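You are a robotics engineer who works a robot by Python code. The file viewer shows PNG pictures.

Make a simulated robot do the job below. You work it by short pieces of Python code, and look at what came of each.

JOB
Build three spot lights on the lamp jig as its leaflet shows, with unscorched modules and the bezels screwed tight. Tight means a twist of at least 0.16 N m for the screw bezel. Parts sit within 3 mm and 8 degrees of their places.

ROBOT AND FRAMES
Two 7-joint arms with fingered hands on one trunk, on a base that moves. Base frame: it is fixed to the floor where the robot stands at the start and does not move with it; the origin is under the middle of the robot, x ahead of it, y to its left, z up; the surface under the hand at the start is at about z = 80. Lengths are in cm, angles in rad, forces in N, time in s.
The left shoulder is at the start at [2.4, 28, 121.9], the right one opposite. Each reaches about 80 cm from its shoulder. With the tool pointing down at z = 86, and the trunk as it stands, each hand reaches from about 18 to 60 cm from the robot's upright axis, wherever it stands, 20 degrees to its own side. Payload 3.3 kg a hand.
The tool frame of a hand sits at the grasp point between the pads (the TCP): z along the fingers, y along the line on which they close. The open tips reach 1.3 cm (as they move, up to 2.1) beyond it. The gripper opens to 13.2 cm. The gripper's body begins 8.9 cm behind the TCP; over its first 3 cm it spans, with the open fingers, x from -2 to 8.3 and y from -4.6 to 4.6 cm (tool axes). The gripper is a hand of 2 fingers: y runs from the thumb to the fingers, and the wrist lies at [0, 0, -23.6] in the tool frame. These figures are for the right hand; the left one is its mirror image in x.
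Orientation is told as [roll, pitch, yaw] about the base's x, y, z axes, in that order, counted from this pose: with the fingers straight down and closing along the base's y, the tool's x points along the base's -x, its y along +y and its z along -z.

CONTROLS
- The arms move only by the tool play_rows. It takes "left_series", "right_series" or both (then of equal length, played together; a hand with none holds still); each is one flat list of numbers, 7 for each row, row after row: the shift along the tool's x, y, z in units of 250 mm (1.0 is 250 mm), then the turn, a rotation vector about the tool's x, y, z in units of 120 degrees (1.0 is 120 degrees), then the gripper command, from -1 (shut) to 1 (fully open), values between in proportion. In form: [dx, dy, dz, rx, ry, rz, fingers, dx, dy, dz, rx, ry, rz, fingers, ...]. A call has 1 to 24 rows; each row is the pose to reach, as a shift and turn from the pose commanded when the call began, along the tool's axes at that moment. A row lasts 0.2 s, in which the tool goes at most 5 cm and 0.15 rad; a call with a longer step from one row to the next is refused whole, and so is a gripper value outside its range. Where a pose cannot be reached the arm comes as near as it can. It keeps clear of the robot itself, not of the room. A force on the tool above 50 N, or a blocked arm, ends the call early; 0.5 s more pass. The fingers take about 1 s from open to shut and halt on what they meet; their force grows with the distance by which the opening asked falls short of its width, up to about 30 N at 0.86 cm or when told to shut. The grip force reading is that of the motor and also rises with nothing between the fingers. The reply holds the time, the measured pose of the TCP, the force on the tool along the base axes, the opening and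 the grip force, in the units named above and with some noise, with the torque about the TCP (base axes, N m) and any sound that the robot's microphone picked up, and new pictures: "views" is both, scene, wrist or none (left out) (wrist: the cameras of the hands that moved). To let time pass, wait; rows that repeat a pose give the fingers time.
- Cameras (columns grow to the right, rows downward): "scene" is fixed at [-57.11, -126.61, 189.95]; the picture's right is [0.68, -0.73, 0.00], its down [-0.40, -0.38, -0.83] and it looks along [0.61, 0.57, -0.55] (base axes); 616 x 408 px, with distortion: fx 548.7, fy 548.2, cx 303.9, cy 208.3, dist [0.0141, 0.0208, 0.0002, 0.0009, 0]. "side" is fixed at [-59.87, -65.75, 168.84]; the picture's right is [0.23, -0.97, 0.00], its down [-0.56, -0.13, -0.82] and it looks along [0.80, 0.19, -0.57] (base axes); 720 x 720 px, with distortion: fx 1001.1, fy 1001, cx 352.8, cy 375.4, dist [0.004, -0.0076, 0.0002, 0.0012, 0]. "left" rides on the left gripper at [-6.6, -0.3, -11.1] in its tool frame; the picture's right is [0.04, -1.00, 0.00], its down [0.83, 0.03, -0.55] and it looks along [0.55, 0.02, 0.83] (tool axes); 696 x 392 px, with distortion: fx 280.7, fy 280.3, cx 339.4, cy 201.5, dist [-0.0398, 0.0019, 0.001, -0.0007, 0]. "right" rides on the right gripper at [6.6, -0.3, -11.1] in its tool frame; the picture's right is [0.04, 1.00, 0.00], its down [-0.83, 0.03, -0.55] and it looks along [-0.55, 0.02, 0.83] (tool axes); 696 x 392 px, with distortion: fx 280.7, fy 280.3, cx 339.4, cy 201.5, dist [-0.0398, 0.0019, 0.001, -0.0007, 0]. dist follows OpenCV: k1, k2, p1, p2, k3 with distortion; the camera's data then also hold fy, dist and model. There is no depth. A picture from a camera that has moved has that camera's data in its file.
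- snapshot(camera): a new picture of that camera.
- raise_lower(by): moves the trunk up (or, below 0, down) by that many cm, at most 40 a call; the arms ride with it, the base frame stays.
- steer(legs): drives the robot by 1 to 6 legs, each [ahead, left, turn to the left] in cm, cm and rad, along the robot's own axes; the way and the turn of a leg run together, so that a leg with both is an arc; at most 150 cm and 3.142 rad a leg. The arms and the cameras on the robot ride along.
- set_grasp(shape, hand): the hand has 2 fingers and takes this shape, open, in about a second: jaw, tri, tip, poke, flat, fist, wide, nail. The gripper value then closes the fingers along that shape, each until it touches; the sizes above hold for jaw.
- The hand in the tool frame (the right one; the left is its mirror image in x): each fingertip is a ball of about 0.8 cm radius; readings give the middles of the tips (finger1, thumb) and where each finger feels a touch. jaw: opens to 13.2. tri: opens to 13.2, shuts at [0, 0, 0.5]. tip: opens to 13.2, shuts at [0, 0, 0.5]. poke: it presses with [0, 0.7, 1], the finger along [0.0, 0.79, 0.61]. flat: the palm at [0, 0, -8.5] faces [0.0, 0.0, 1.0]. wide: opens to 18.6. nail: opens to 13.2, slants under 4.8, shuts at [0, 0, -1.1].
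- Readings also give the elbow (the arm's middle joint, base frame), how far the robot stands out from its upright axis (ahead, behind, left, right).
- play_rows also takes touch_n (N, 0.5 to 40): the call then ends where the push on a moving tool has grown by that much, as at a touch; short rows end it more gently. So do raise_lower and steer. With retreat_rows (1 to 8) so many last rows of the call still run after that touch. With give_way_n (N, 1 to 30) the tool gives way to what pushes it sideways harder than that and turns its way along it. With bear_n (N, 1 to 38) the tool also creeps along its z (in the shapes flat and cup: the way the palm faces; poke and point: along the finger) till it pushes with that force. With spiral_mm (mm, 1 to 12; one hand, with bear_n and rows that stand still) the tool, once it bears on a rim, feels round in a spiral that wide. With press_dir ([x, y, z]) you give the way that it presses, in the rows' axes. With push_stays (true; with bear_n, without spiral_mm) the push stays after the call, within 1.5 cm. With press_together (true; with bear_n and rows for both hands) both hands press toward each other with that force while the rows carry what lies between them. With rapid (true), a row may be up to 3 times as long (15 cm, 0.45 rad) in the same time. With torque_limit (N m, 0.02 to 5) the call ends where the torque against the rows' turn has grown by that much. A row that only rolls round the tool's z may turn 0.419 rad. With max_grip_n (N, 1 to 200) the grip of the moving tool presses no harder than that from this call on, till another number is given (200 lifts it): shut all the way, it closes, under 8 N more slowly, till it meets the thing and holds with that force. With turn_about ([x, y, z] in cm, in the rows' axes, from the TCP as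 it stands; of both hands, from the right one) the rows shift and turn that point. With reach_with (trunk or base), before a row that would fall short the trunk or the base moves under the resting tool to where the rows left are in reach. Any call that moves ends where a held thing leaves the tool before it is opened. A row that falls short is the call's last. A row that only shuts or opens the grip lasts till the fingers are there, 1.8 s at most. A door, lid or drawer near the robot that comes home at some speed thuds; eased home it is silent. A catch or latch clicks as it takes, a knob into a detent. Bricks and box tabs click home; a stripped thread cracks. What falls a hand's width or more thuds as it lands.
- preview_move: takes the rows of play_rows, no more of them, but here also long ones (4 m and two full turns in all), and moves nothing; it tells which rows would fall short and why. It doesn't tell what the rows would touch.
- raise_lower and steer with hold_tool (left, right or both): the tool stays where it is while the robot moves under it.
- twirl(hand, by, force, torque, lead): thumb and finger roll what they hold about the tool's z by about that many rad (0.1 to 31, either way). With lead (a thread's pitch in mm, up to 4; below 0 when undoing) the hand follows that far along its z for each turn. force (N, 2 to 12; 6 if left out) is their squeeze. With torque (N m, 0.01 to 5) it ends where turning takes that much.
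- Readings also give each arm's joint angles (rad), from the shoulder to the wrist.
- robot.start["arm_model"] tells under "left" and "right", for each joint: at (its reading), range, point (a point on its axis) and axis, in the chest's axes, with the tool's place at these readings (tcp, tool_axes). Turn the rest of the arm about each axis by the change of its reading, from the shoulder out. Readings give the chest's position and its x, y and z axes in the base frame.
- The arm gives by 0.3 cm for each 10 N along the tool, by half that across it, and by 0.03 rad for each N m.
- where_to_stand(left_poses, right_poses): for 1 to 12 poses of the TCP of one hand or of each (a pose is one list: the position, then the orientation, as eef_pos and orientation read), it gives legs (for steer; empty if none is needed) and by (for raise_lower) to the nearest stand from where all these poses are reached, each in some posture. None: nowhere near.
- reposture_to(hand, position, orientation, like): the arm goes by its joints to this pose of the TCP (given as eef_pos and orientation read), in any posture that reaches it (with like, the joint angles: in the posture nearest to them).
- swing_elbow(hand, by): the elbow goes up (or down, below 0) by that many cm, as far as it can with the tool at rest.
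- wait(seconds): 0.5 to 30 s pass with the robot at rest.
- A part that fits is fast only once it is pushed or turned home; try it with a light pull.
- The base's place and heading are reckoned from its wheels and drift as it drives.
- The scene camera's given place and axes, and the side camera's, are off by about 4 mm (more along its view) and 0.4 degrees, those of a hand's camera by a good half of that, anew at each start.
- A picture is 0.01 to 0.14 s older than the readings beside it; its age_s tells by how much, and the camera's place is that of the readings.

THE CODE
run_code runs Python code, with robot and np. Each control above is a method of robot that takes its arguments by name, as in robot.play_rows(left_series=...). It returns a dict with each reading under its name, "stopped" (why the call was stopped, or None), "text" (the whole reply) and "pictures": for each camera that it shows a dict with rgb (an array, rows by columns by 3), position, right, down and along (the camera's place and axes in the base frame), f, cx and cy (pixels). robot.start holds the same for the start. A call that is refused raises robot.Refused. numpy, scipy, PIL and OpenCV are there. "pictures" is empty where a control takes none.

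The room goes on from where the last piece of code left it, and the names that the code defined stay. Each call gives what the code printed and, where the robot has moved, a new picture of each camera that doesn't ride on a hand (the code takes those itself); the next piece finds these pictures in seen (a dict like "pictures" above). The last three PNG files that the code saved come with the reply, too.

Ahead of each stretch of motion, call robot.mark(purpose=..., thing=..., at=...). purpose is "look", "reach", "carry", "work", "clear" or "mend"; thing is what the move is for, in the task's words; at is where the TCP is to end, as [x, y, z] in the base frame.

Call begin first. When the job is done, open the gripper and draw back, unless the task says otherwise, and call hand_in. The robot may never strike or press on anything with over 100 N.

Request:
begin()

```text
The code runs in /workdir/runs/start0.
clock: 0.0
left_eef_pos: [45.43, 28.01, 108.51]
left_orientation: [0.0, 0.003, 0.0]
left_force: [1.5, 0.3, 0.1]
left_torque: [0.02, 0.01, 0.0]
left_grip_width: 13.2
left_grasp_force: 0.1
left_shape: jaw
left_fingertips: [[-0.04, 7.47, 0.54], [-0.03, -7.5, 0.52]]
left_joint angles: [2.253, 0.367, -2.154, 1.295, -1.461, 0.668, -2.36]
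left_elbow: [25.5, 36.26, 137.93]
right_eef_pos: [30.39, -37.27, 103.44]
right_orientation: [-0.001, 0.004, 0.0]
right_force: [0.3, 0.4, -0.2]
right_torque: [-0.01, 0.02, -0.02]
right_grip_width: 13.18
right_grasp_force: 0.1
right_shape: jaw
right_fingertips: [[0.0, 7.42, 0.43], [0.01, -7.42, 0.42]]
right_joint angles: [-0.335, 2.407, 0.365, 2.22, -0.956, 0.515, 1.127]
right_elbow: [12.68, -46.59, 142.02]
trunk travel left (down, up): [-50.0, 26.1]
robot x, y, heading: [-0.15, -0.14, 0.0]
stands out: [54.6, 28.0, 43.8, 54.3]
chest position: [0.79, -0.04, 121.85]
chest axes: [[0.9997, 0.0, -0.0232], [0.0, 1.0, 0.0006], [0.0232, -0.0006, 0.9997]]
at 0 s; pictures: scene, side
```

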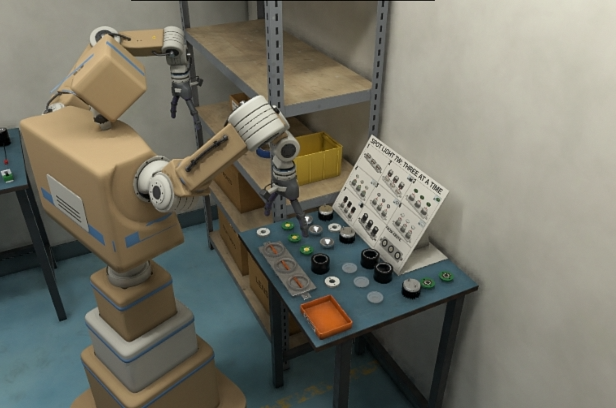

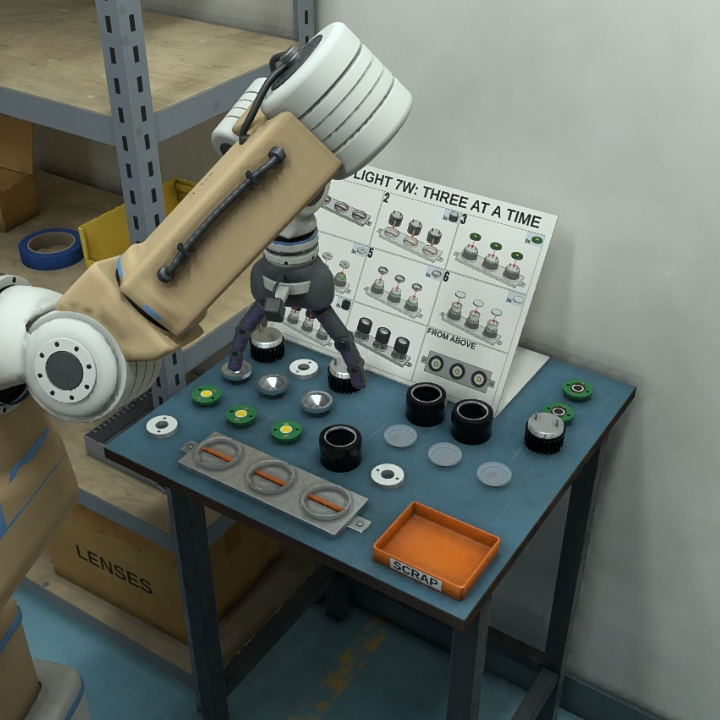

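```python
import numpy as np, cv2
from PIL import Image
print(robot.start.keys())
print(robot.start['text'])
print(robot.start['arm_model'])
P={}
for c in ['side','scene','right','left']:
    r=robot.snapshot(camera=c)
    P[c]=r['pictures'][c]
    print(c,{k:v for k,v in P[c].items() if k!='rgb'})
def save(a,name,s=1):
    im=Image.fromarray(np.ascontiguousarray(a))
    if s!=1: im=im.resize((int(im.width*s),int(im.height*s)),Image.LANCZOS)
    im.save(name)
save(P['right']['rgb'],'right0.png',2)
save(P['side']['rgb'][150:430,270:570],'leaf.png',4)
save(P['side']['rgb'][310:610,100:640],'table.png',3)
```

```text
dict_keys(['stopped', 'text', 'clock', 'left_eef_pos', 'left_orientation', 'left_force', 'left_torque', 'left_grip_width', 'left_grasp_force', 'left_shape', 'left_fingertips', 'left_joint angles', 'left_elbow', 'right_eef_pos', 'right_orientation', 'right_force', 'right_torque', 'right_grip_width', 'right_grasp_force', 'right_shape', 'right_fingertips', 'right_joint angles', 'right_elbow', 'trunk travel left (down, up)', 'robot x, y, heading', 'stands out', 'chest position', 'chest axes', 'pictures', 'arm_model'])
clock: 0.0
left_eef_pos: [45.43, 28.01, 108.51]
left_orientation: [0.0, 0.003, 0.0]
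left_force: [1.5, 0.3, 0.1]
left_torque: [0.02, 0.01, 0.0]
left_grip_width: 13.2
left_grasp_force: 0.1
left_shape: jaw
left_fingertips: [[-0.04, 7.47, 0.54], [-0.03, -7.5, 0.52]]
left_joint angles: [2.253, 0.367, -2.154, 1.295, -1.461, 0.668, -2.36]
left_elbow: [25.5, 36.26, 137.93]
right_eef_pos: [30.39, -37.27, 103.44]
right_orientation: [-0.001, 0.004, 0.0]
right_force: [0.3, 0.4, -0.2]
right_torque: [-0.01, 0.02, -0.02]
right_grip_width: 13.18
right_grasp_force: 0.1
right_shape: jaw
right_fingertips: [[0.0, 7.42, 0.43], [0.01, -7.42, 0.42]]
right_joint angles: [-0.335, 2.407, 0.365, 2.22, -0.956, 0.515, 1.127]
right_elbow: [12.68, -46.59, 142.02]
trunk travel left (down, up): [-50.0, 26.1]
robot x, y, heading: [-0.15, -0.14, 0.0]
stands out: [54.6, 28.0, 43.8, 54.3]
chest position: [0.79, -0.04, 121.85]
chest axes: [[0.9997, 0.0, -0.0232], [0.0, 1.0, 0.0006], [0.0232, -0.0006, 0.9997]]
{'left': {'at': [2.25322, 0.36704, -2.15391, 1.29521, -1.46171, 0.66794, -2.36038], 'range': [[-1.15192, 2.96706], [-0.40143, 2.56563], [-2.56563, 2.56563], [0.03491, 2.51327], [-1.46608, 1.46608], [-2.00713, 2.00713], [-3.00197, 3.00197]], 'point': [[1.57, 21.49, 0.08], [1.57, 28.1, 0.07], [7.88, 31.24, 5.23], [24.25, 36.35, 16.61], [40.72, 25.02, 17.1], [43.95, 28.13, 11.62], [44.09, 28.13, 6.12]], 'axis': [[0.0, -1.0, 0.0006], [-0.6334, 0.0005, 0.7738], [-0.7222, -0.3593, -0.591], [0.3758, 0.5135, -0.7714], [-0.537, -0.5577, -0.6329], [-0.7098, 0.7042, -0.0183], [-0.0253, 0.0005, 0.9997]], 'slides': [False, False, False, False, False, False, False], 'tcp': [44.55, 28.12, -12.01], 'tool_axes': [[-0.9997, 0.0, -0.0253], [0.0, 1.0, -0.0005], [0.0253, -0.0005, -0.9997]]}, 'right': {'at': [-0.33458, 2.40716, 0.36495, 2.22076, -0.95592, 0.51417, 1.12783], 'range': [[-1.15192, 2.96706], [-0.40143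, 2.56563], [-2.56563, 2.56563], [0.03491, 2.51327], [-1.46608, 1.46608], [-2.00713, 2.00713], [-3.00197, 3.00197]], 'point': [[1.57, -21.34, 0.1], [1.57, -27.94, 0.11], [3.68, -33.8, 6.24], [11.32, -46.7, 20.34], [25.77, -35.55, 12.15], [29.07, -37.05, 6.07], [29.21, -37.05, 0.57]], 'axis': [[0.0, -1.0, 0.0006], [-0.9457, 0.0002, 0.3251], [0.2413, -0.6697, 0.7023], [-0.1339, 0.6938, 0.7076], [0.7738, -0.3729, 0.512], [0.4285, 0.9035, 0.0104], [0.0256, -0.0006, -0.9997]], 'slides': [False, False, False, False, False, False, False], 'tcp': [29.68, -37.06, -17.56], 'tool_axes': [[-0.9997, 0.0001, -0.0256], [0.0001, 1.0, -0.0006], [0.0256, -0.0006, -0.9997]]}}
side {'position': array([-59.87, -65.75, 168.84]), 'right': array([ 0.2338, -0.9723,  0.    ]), 'down': array([-0.5569, -0.1339, -0.8197]), 'along': array([ 0.797 ,  0.1916, -0.5728]), 'f': 1001.1, 'cx': 352.8, 'cy': 375.4, 'fy': 1001.0, 'dist': array([ 0.004 , -0.0076,  0.0002,  0.0012,  0.    ]), 'model': 'radial', 'age_s': 0.133}
scene {'position': array([ -57.11, -126.61,  189.95]), 'right': array([ 0.6829, -0.7305,  0.    ]), 'down': array([-0.4022, -0.376 , -0.8348]), 'along': array([ 0.6098,  0.57  , -0.5506]), 'f': 548.7, 'cx': 303.9, 'cy': 208.3, 'fy': 548.2, 'dist': array([0.0141, 0.0208, 0.0002, 0.0009, 0.    ]), 'model': 'radial', 'age_s': 0.11}
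right {'position': array([ 23.84, -37.29, 114.38]), 'right': array([-0.0397,  0.9992,  0.0014]), 'down': array([0.8339, 0.0324, 0.5509]), 'along': array([ 0.5504,  0.0231, -0.8345]), 'f': 280.7, 'cx': 339.4, 'cy': 201.5, 'fy': 280.3, 'dist': array([-0.0398,  0.0019,  0.001 , -0.0007,  0.    ]), 'model': 'radial', 'age_s': 0.104}
left {'position': array([ 52.1 ,  27.71, 119.61]), 'right': array([-0.0394, -0.9993, -0.0016]), 'down': array([-0.8317,  0.032 ,  0.5542]), 'along': array([-0.5538,  0.0232, -0.8324]), 'f': 280.7, 'cx': 339.4, 'cy': 201.5, 'fy': 280.3, 'dist': array([-0.0398,  0.0019,  0.001 , -0.0007,  0.    ]), 'model': 'radial', 'age_s': 0.13}
at 0 s; pictures: right0.png, leaf.png, table.png
```

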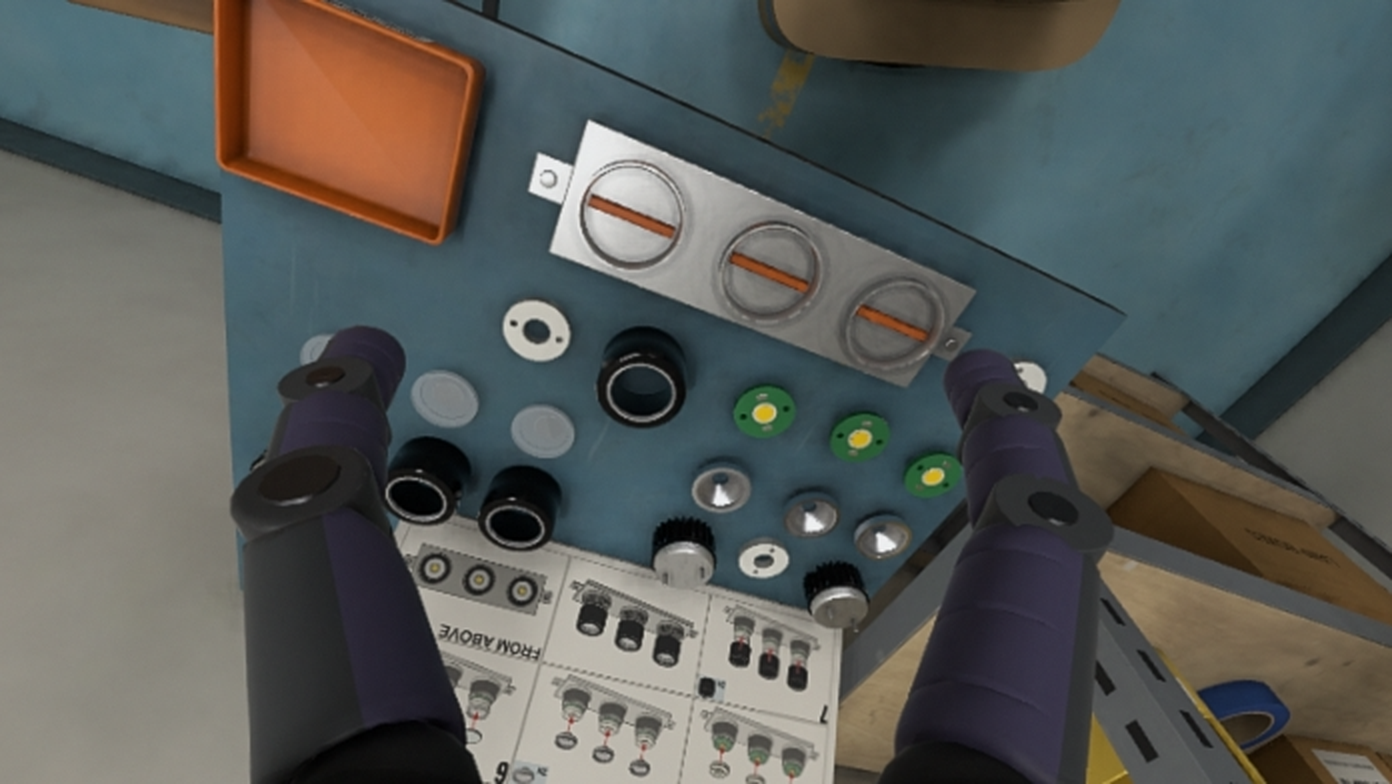

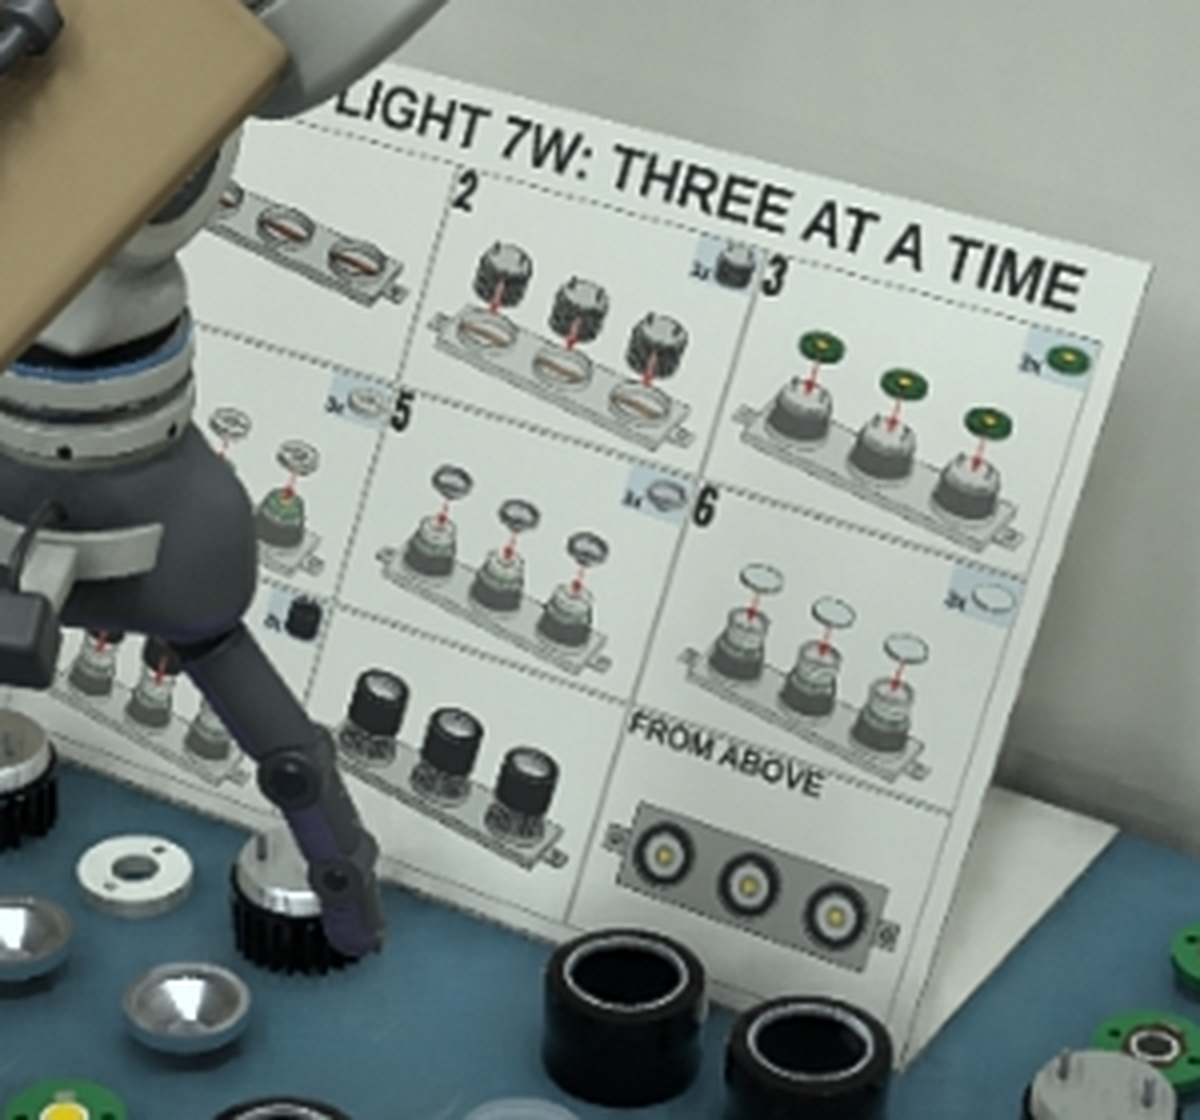

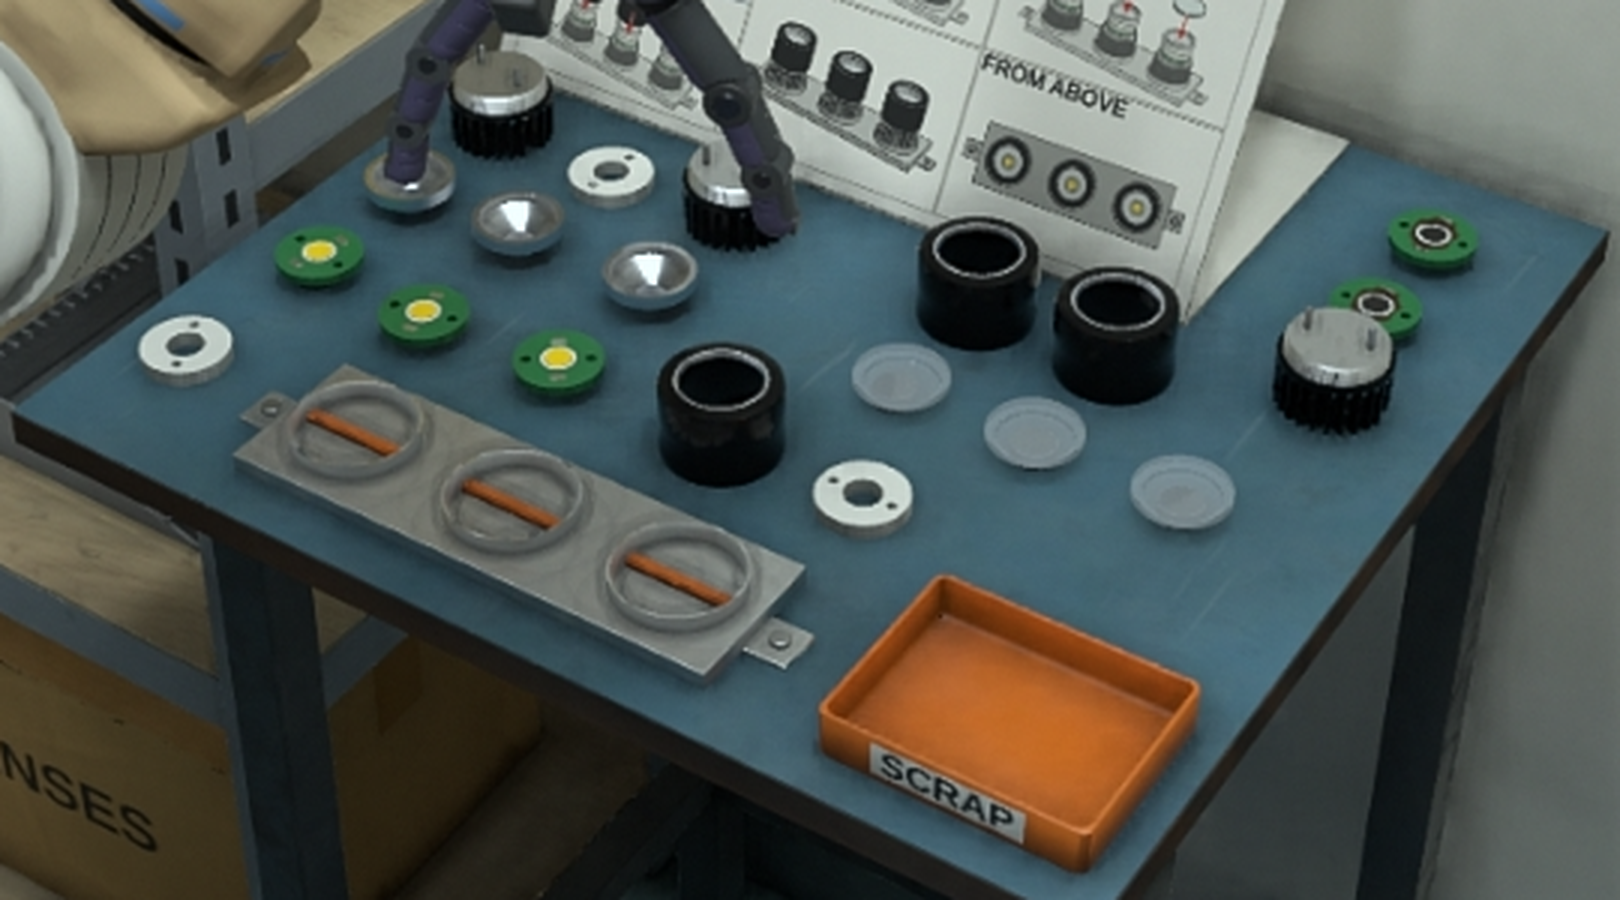

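```python
def snap(c,n=4):
    ims=[]
    for i in range(n):
        p=robot.snapshot(camera=c)['pictures'][c]; ims.append(p['rgb'].astype(np.float32))
    p=dict(p); p['rgb']=np.clip(np.mean(ims,0)+.5,0,255).astype(np.uint8)
    return p
def Kof(p): return np.array([[p['f'],0,p['cx']],[0,p['fy'],p['cy']],[0,0,1.]])
def Rof(p): return np.array([p['right'],p['down'],p['along']],float)
def proj(p,X):
    X=np.asarray(X,float); sh=X.shape[:-1]
    c=(X.reshape(-1,3)-p['position'])@Rof(p).T
    x=c[:,0]/c[:,2]; y=c[:,1]/c[:,2]; k1,k2,p1,p2,k3=p['dist']
    r2=x*x+y*y; d=1+k1*r2+k2*r2*r2+k3*r2**3
    xd=x*d+2*p1*x*y+p2*(r2+2*x*x); yd=y*d+p1*(r2+2*y*y)+2*p2*x*y
    return np.stack([xd*p['f']+p['cx'],yd*p['fy']+p['cy']],-1).reshape(sh+(2,))
def ray(p,uv):
    n=cv2.undistortPointsIter(np.array(uv,float).reshape(-1,1,2),Kof(p),np.array(p['dist'],float),None,None,(cv2.TERM_CRITERIA_COUNT,30,0)).reshape(-1,2)
    d=np.c_[n,np.ones(len(n))]@Rof(p)
    return d/np.linalg.norm(d,axis=1,keepdims=True)
def onz(p,uv,z):
    d=ray(p,uv); t=(z-p['position'][2])/d[:,2]
    return (p['position']+d*t[:,None]).squeeze()
def tri(obs):
    A=np.zeros((3,3));b=np.zeros(3)
    for p,uv in obs:
        d=ray(p,uv)[0]; M=np.eye(3)-np.outer(d,d); A+=M; b+=M@p['position']
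    X=np.linalg.solve(A,b)
    return X,[np.round(proj(p,X)-uv,1) for p,uv in obs]
def ortho(p,x0,x1,y0,y1,z,s=20):
    # picture up = +x, picture right = -y
    xs=x1-(np.arange(int((x1-x0)*s))+.5)/s; ys=y1-(np.arange(int((y1-y0)*s))+.5)/s
    Y,X=np.meshgrid(ys,xs)
    uv=proj(p,np.stack([X,Y,np.full_like(X,z)],-1)).astype(np.float32)
    return cv2.remap(p['rgb'],uv[...,0],uv[...,1],cv2.INTER_CUBIC)
def crop(p,u0,v0,u1,v1,s,name,step=10):
    a=p['rgb'][v0:v1,u0:u1]
    a=cv2.resize(a,None,fx=s,fy=s,interpolation=cv2.INTER_CUBIC).copy()
    if step:
      for u in range((u0//step+1)*step,u1,step):
        x=int((u-u0+.5)*s); cv2.line(a,(x,0),(x,8),(255,255,0),1); cv2.putText(a,str(u),(x-12,20),0,.38,(255,255,0),1)
      for v in range((v0//step+1)*step,v1,step):
        y=int((v-v0+.5)*s); cv2.line(a,(0,y),(8,y),(255,255,0),1); cv2.putText(a,str(v),(10,y+4),0,.38,(255,255,0),1)
    if name: save(a,name)
    return a
S0=snap('side',8); C0=snap('scene',8); R0=snap('right',8)
crop(C0,325,125,460,285,8,'a.png',0)
save(R0['rgb'][::-1,::-1][0:200,200:540],'b.png',5)
crop(S0,370,180,570,420,6,'c.png',0)
for nm,s,r in [('mod1',(206.3,393.5),(467,238)),('mod2',(241,413.7),(430,219)),('mod3',(286,429),(382,206.5)),('hold',(387.5,474),(268,165)),('bolt',(360,523),(273.5,89)),('hold2',(303.7,366.5),(381.5,279.5))]:
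    print(nm,tri([(S0,s),(R0,r)]))
```

```text
mod1 (array([ 50.51902488, -17.10411231,  82.68571039]), [array([-0.1, -0.1]), array([-0.2, -0.1])])
mod2 (array([ 47.42789924, -23.41600878,  82.38054822]), [array([-0.6, -0.2]), array([-0.7, -0.1])])
mod3 (array([ 45.78104026, -30.55263215,  82.10665946]), [array([-1. ,  0.1]), array([-1. ,  0.3])])
hold (array([ 40.6030295 , -46.16305259,  81.0920445 ]), [array([-1.5,  1.1]), array([-1.4,  1.2])])
bolt (array([ 30.9884848 , -44.66291467,  80.75198817]), [array([-1.3,  0.6]), array([-1.4,  0.8])])
hold2 (array([ 60.10346022, -29.0056458 ,  82.83107075]), [array([-1.5,  0.8]), array([-1.2,  0.9])])
at 0 s; pictures: a.png, b.png, c.png
```

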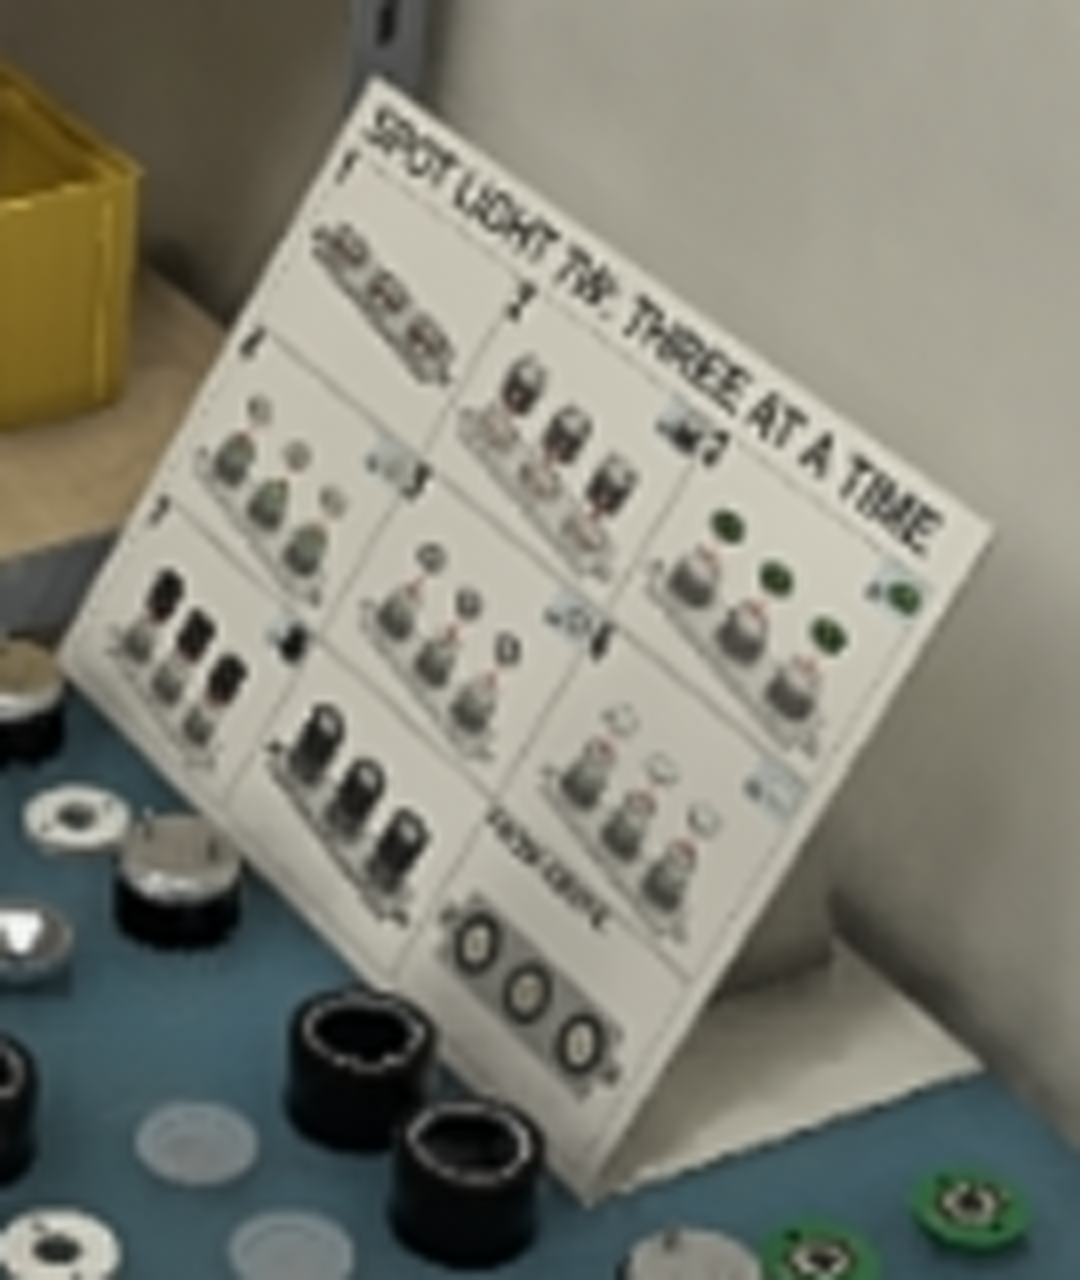

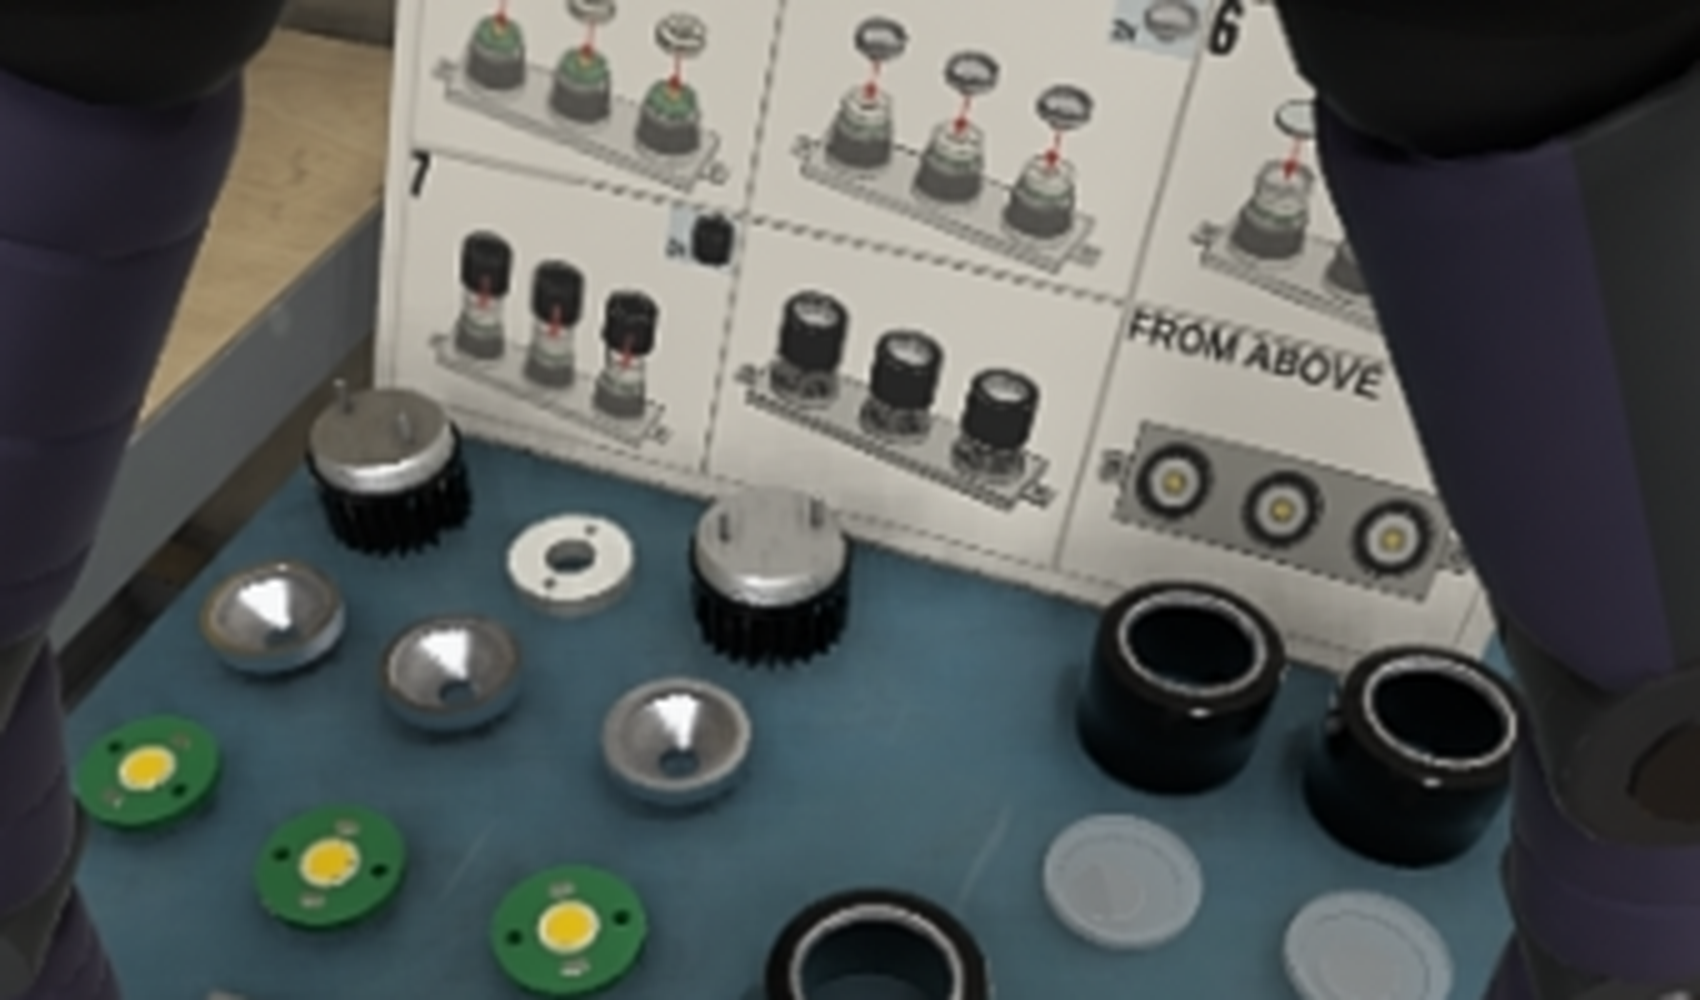

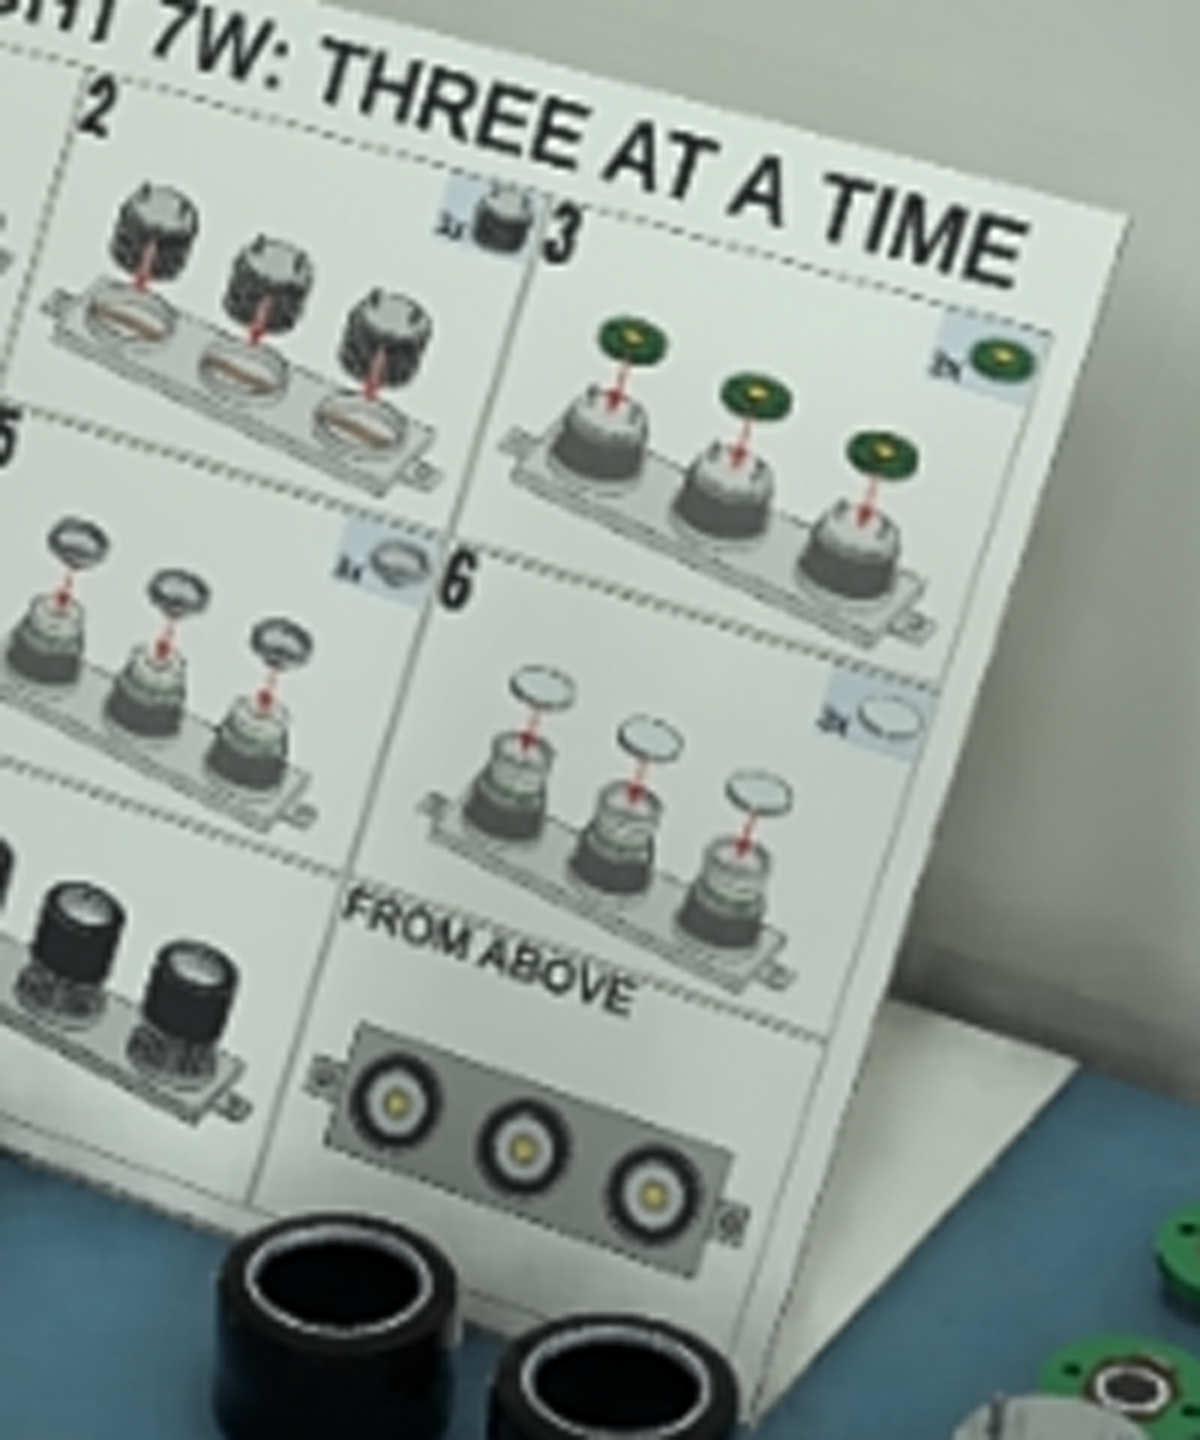

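```python
crop(C0,235,195,465,345,7,'a.png',10)
crop(S0,130,310,390,550,6,'b.png',10)
crop(S0,360,370,620,600,6,'c.png',10)
```

```text
at 0 s; pictures: a.png, b.png, c.png
```

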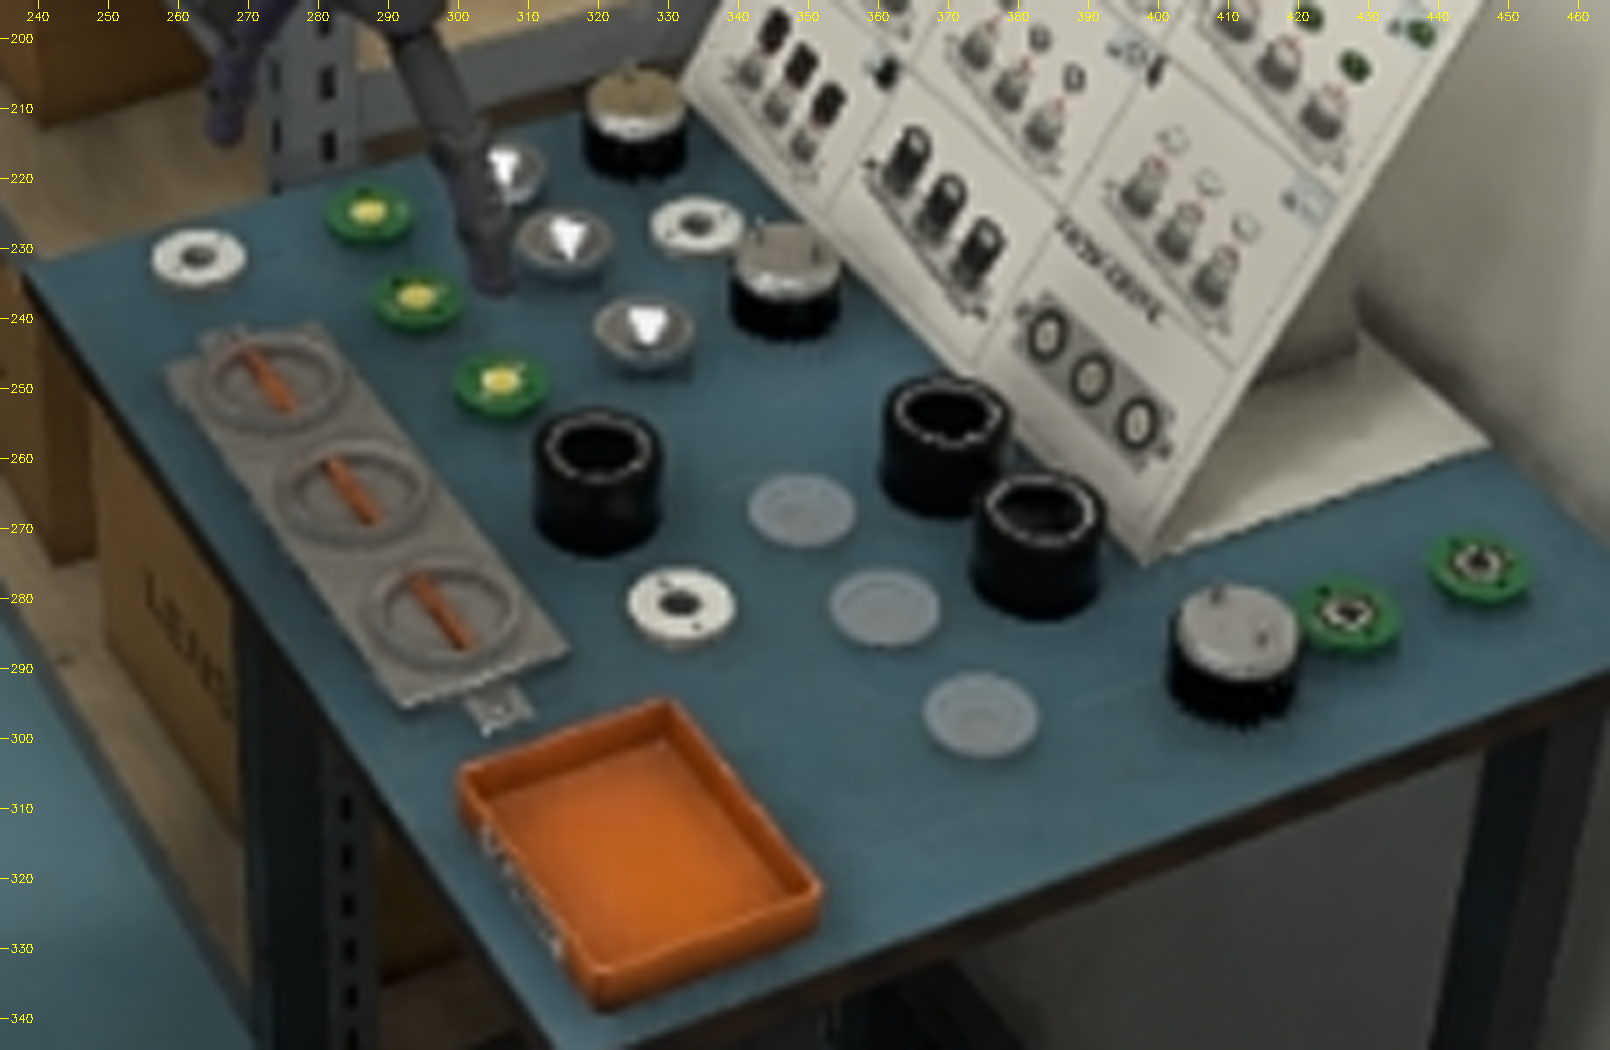

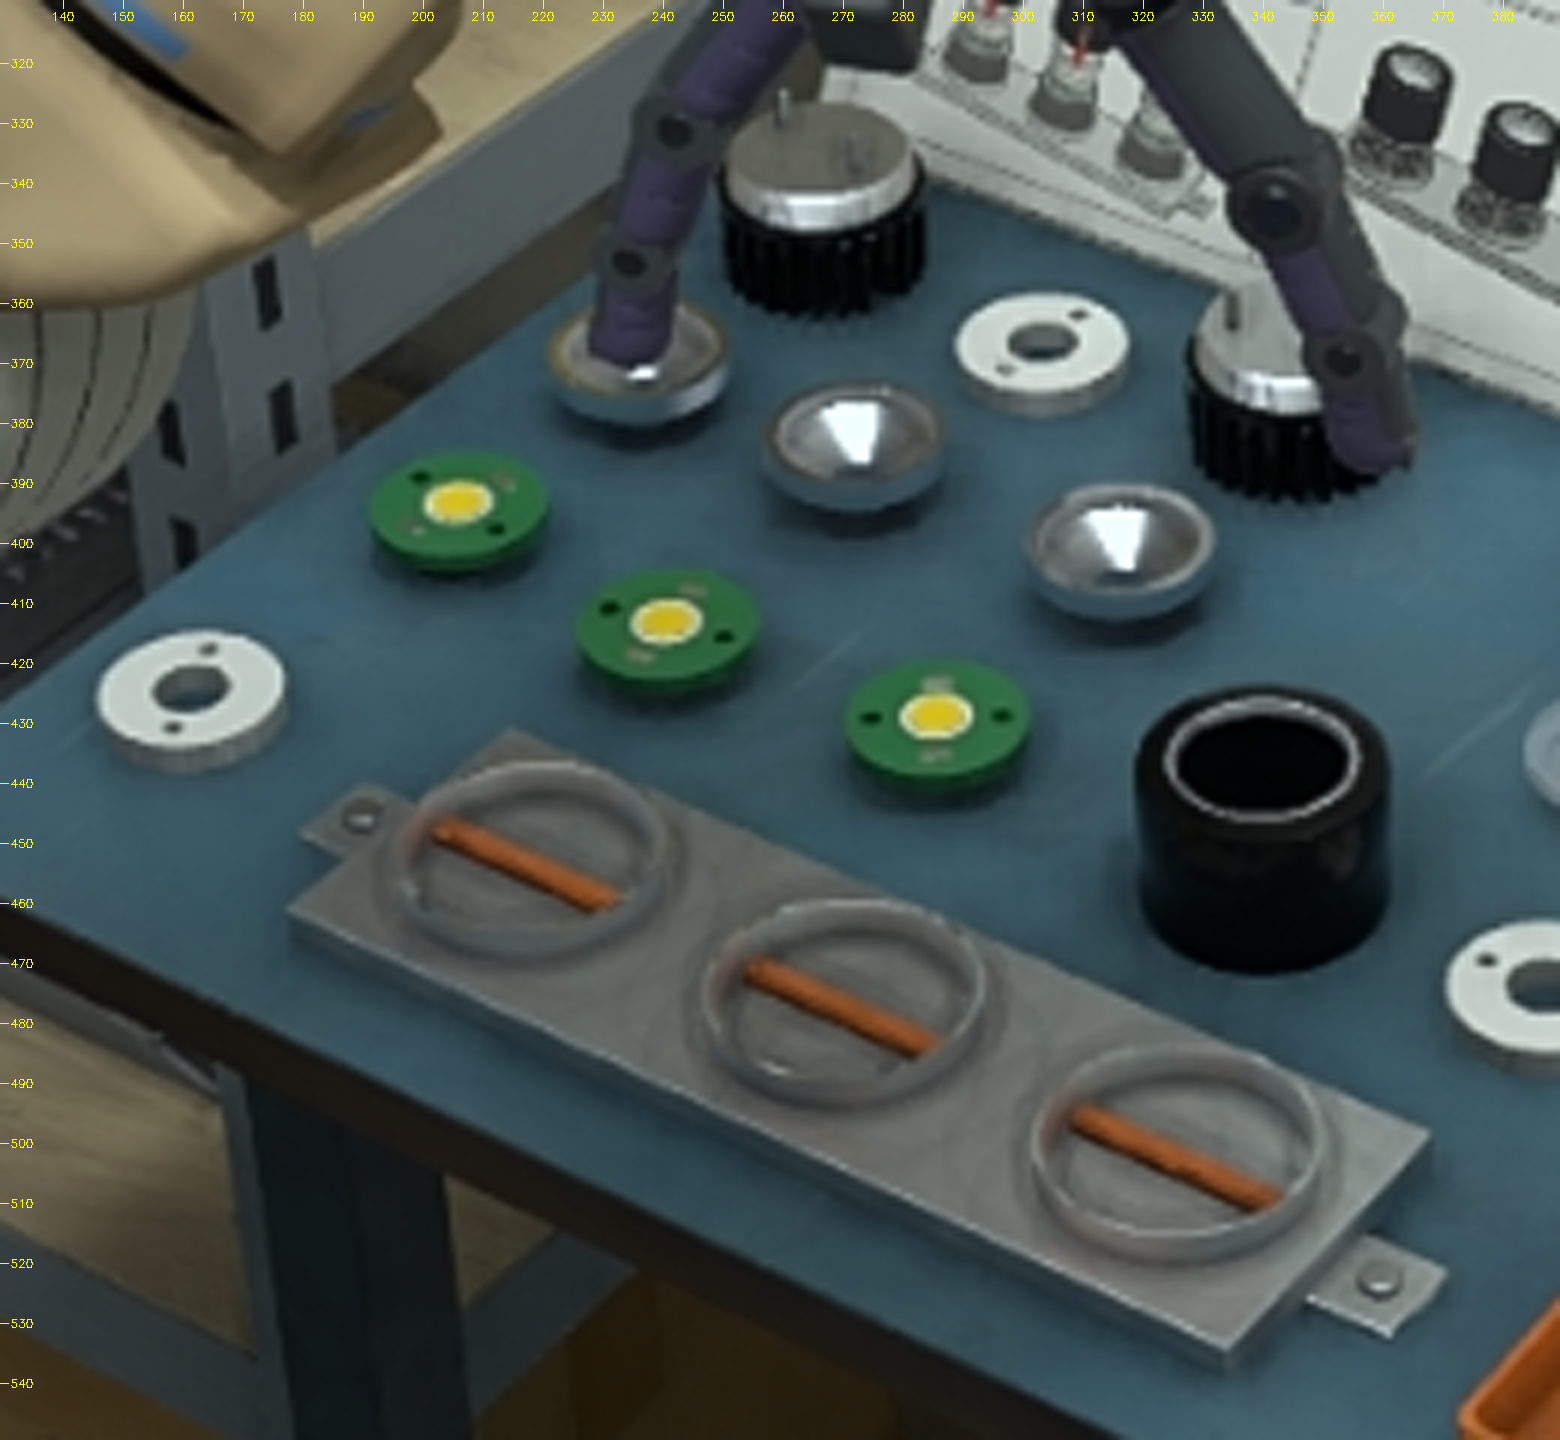

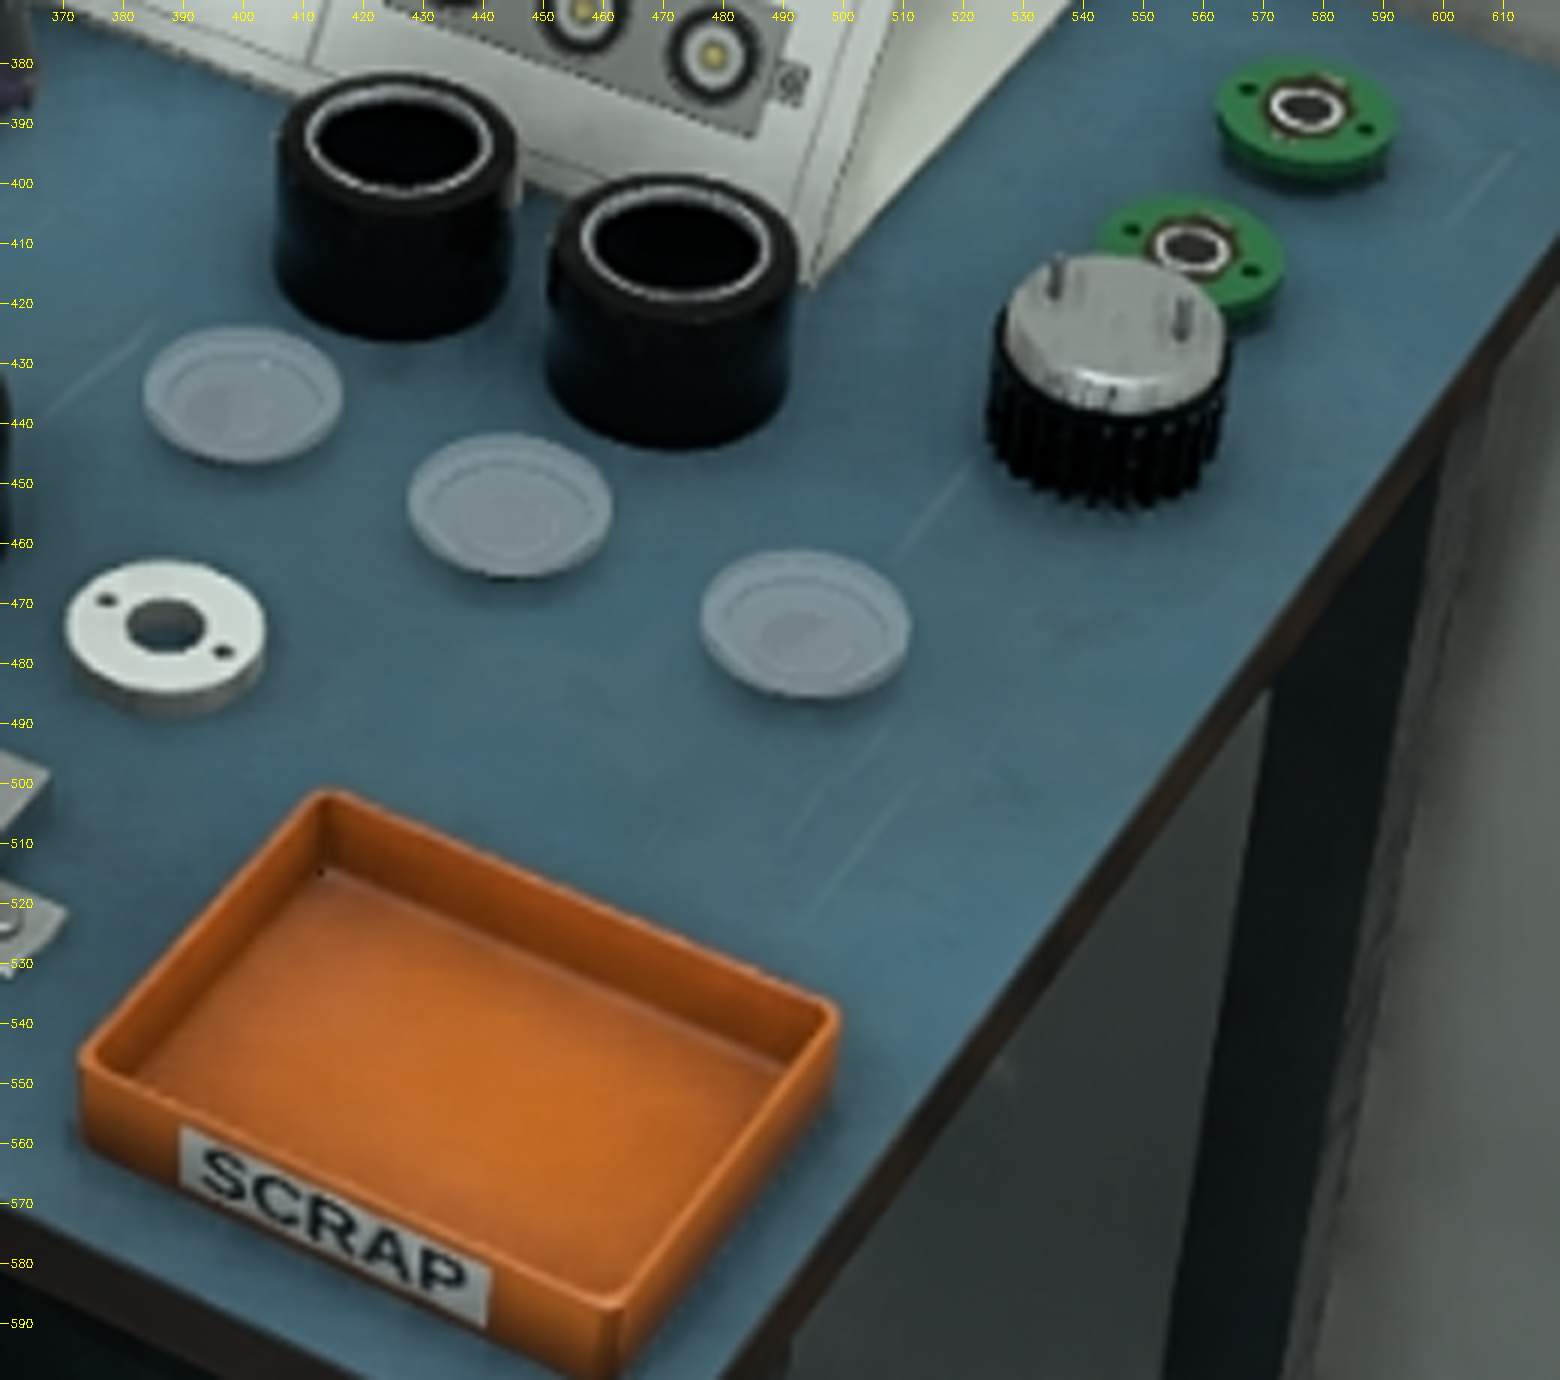

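```python
crop(R0,240,45,530,205,6,'a.png',10)
crop(R0,310,180,500,330,8,'b.png',10)
crop(R0,140,135,360,290,7,'c.png',10)
```

```text
at 0 s; pictures: a.png, b.png, c.png
```

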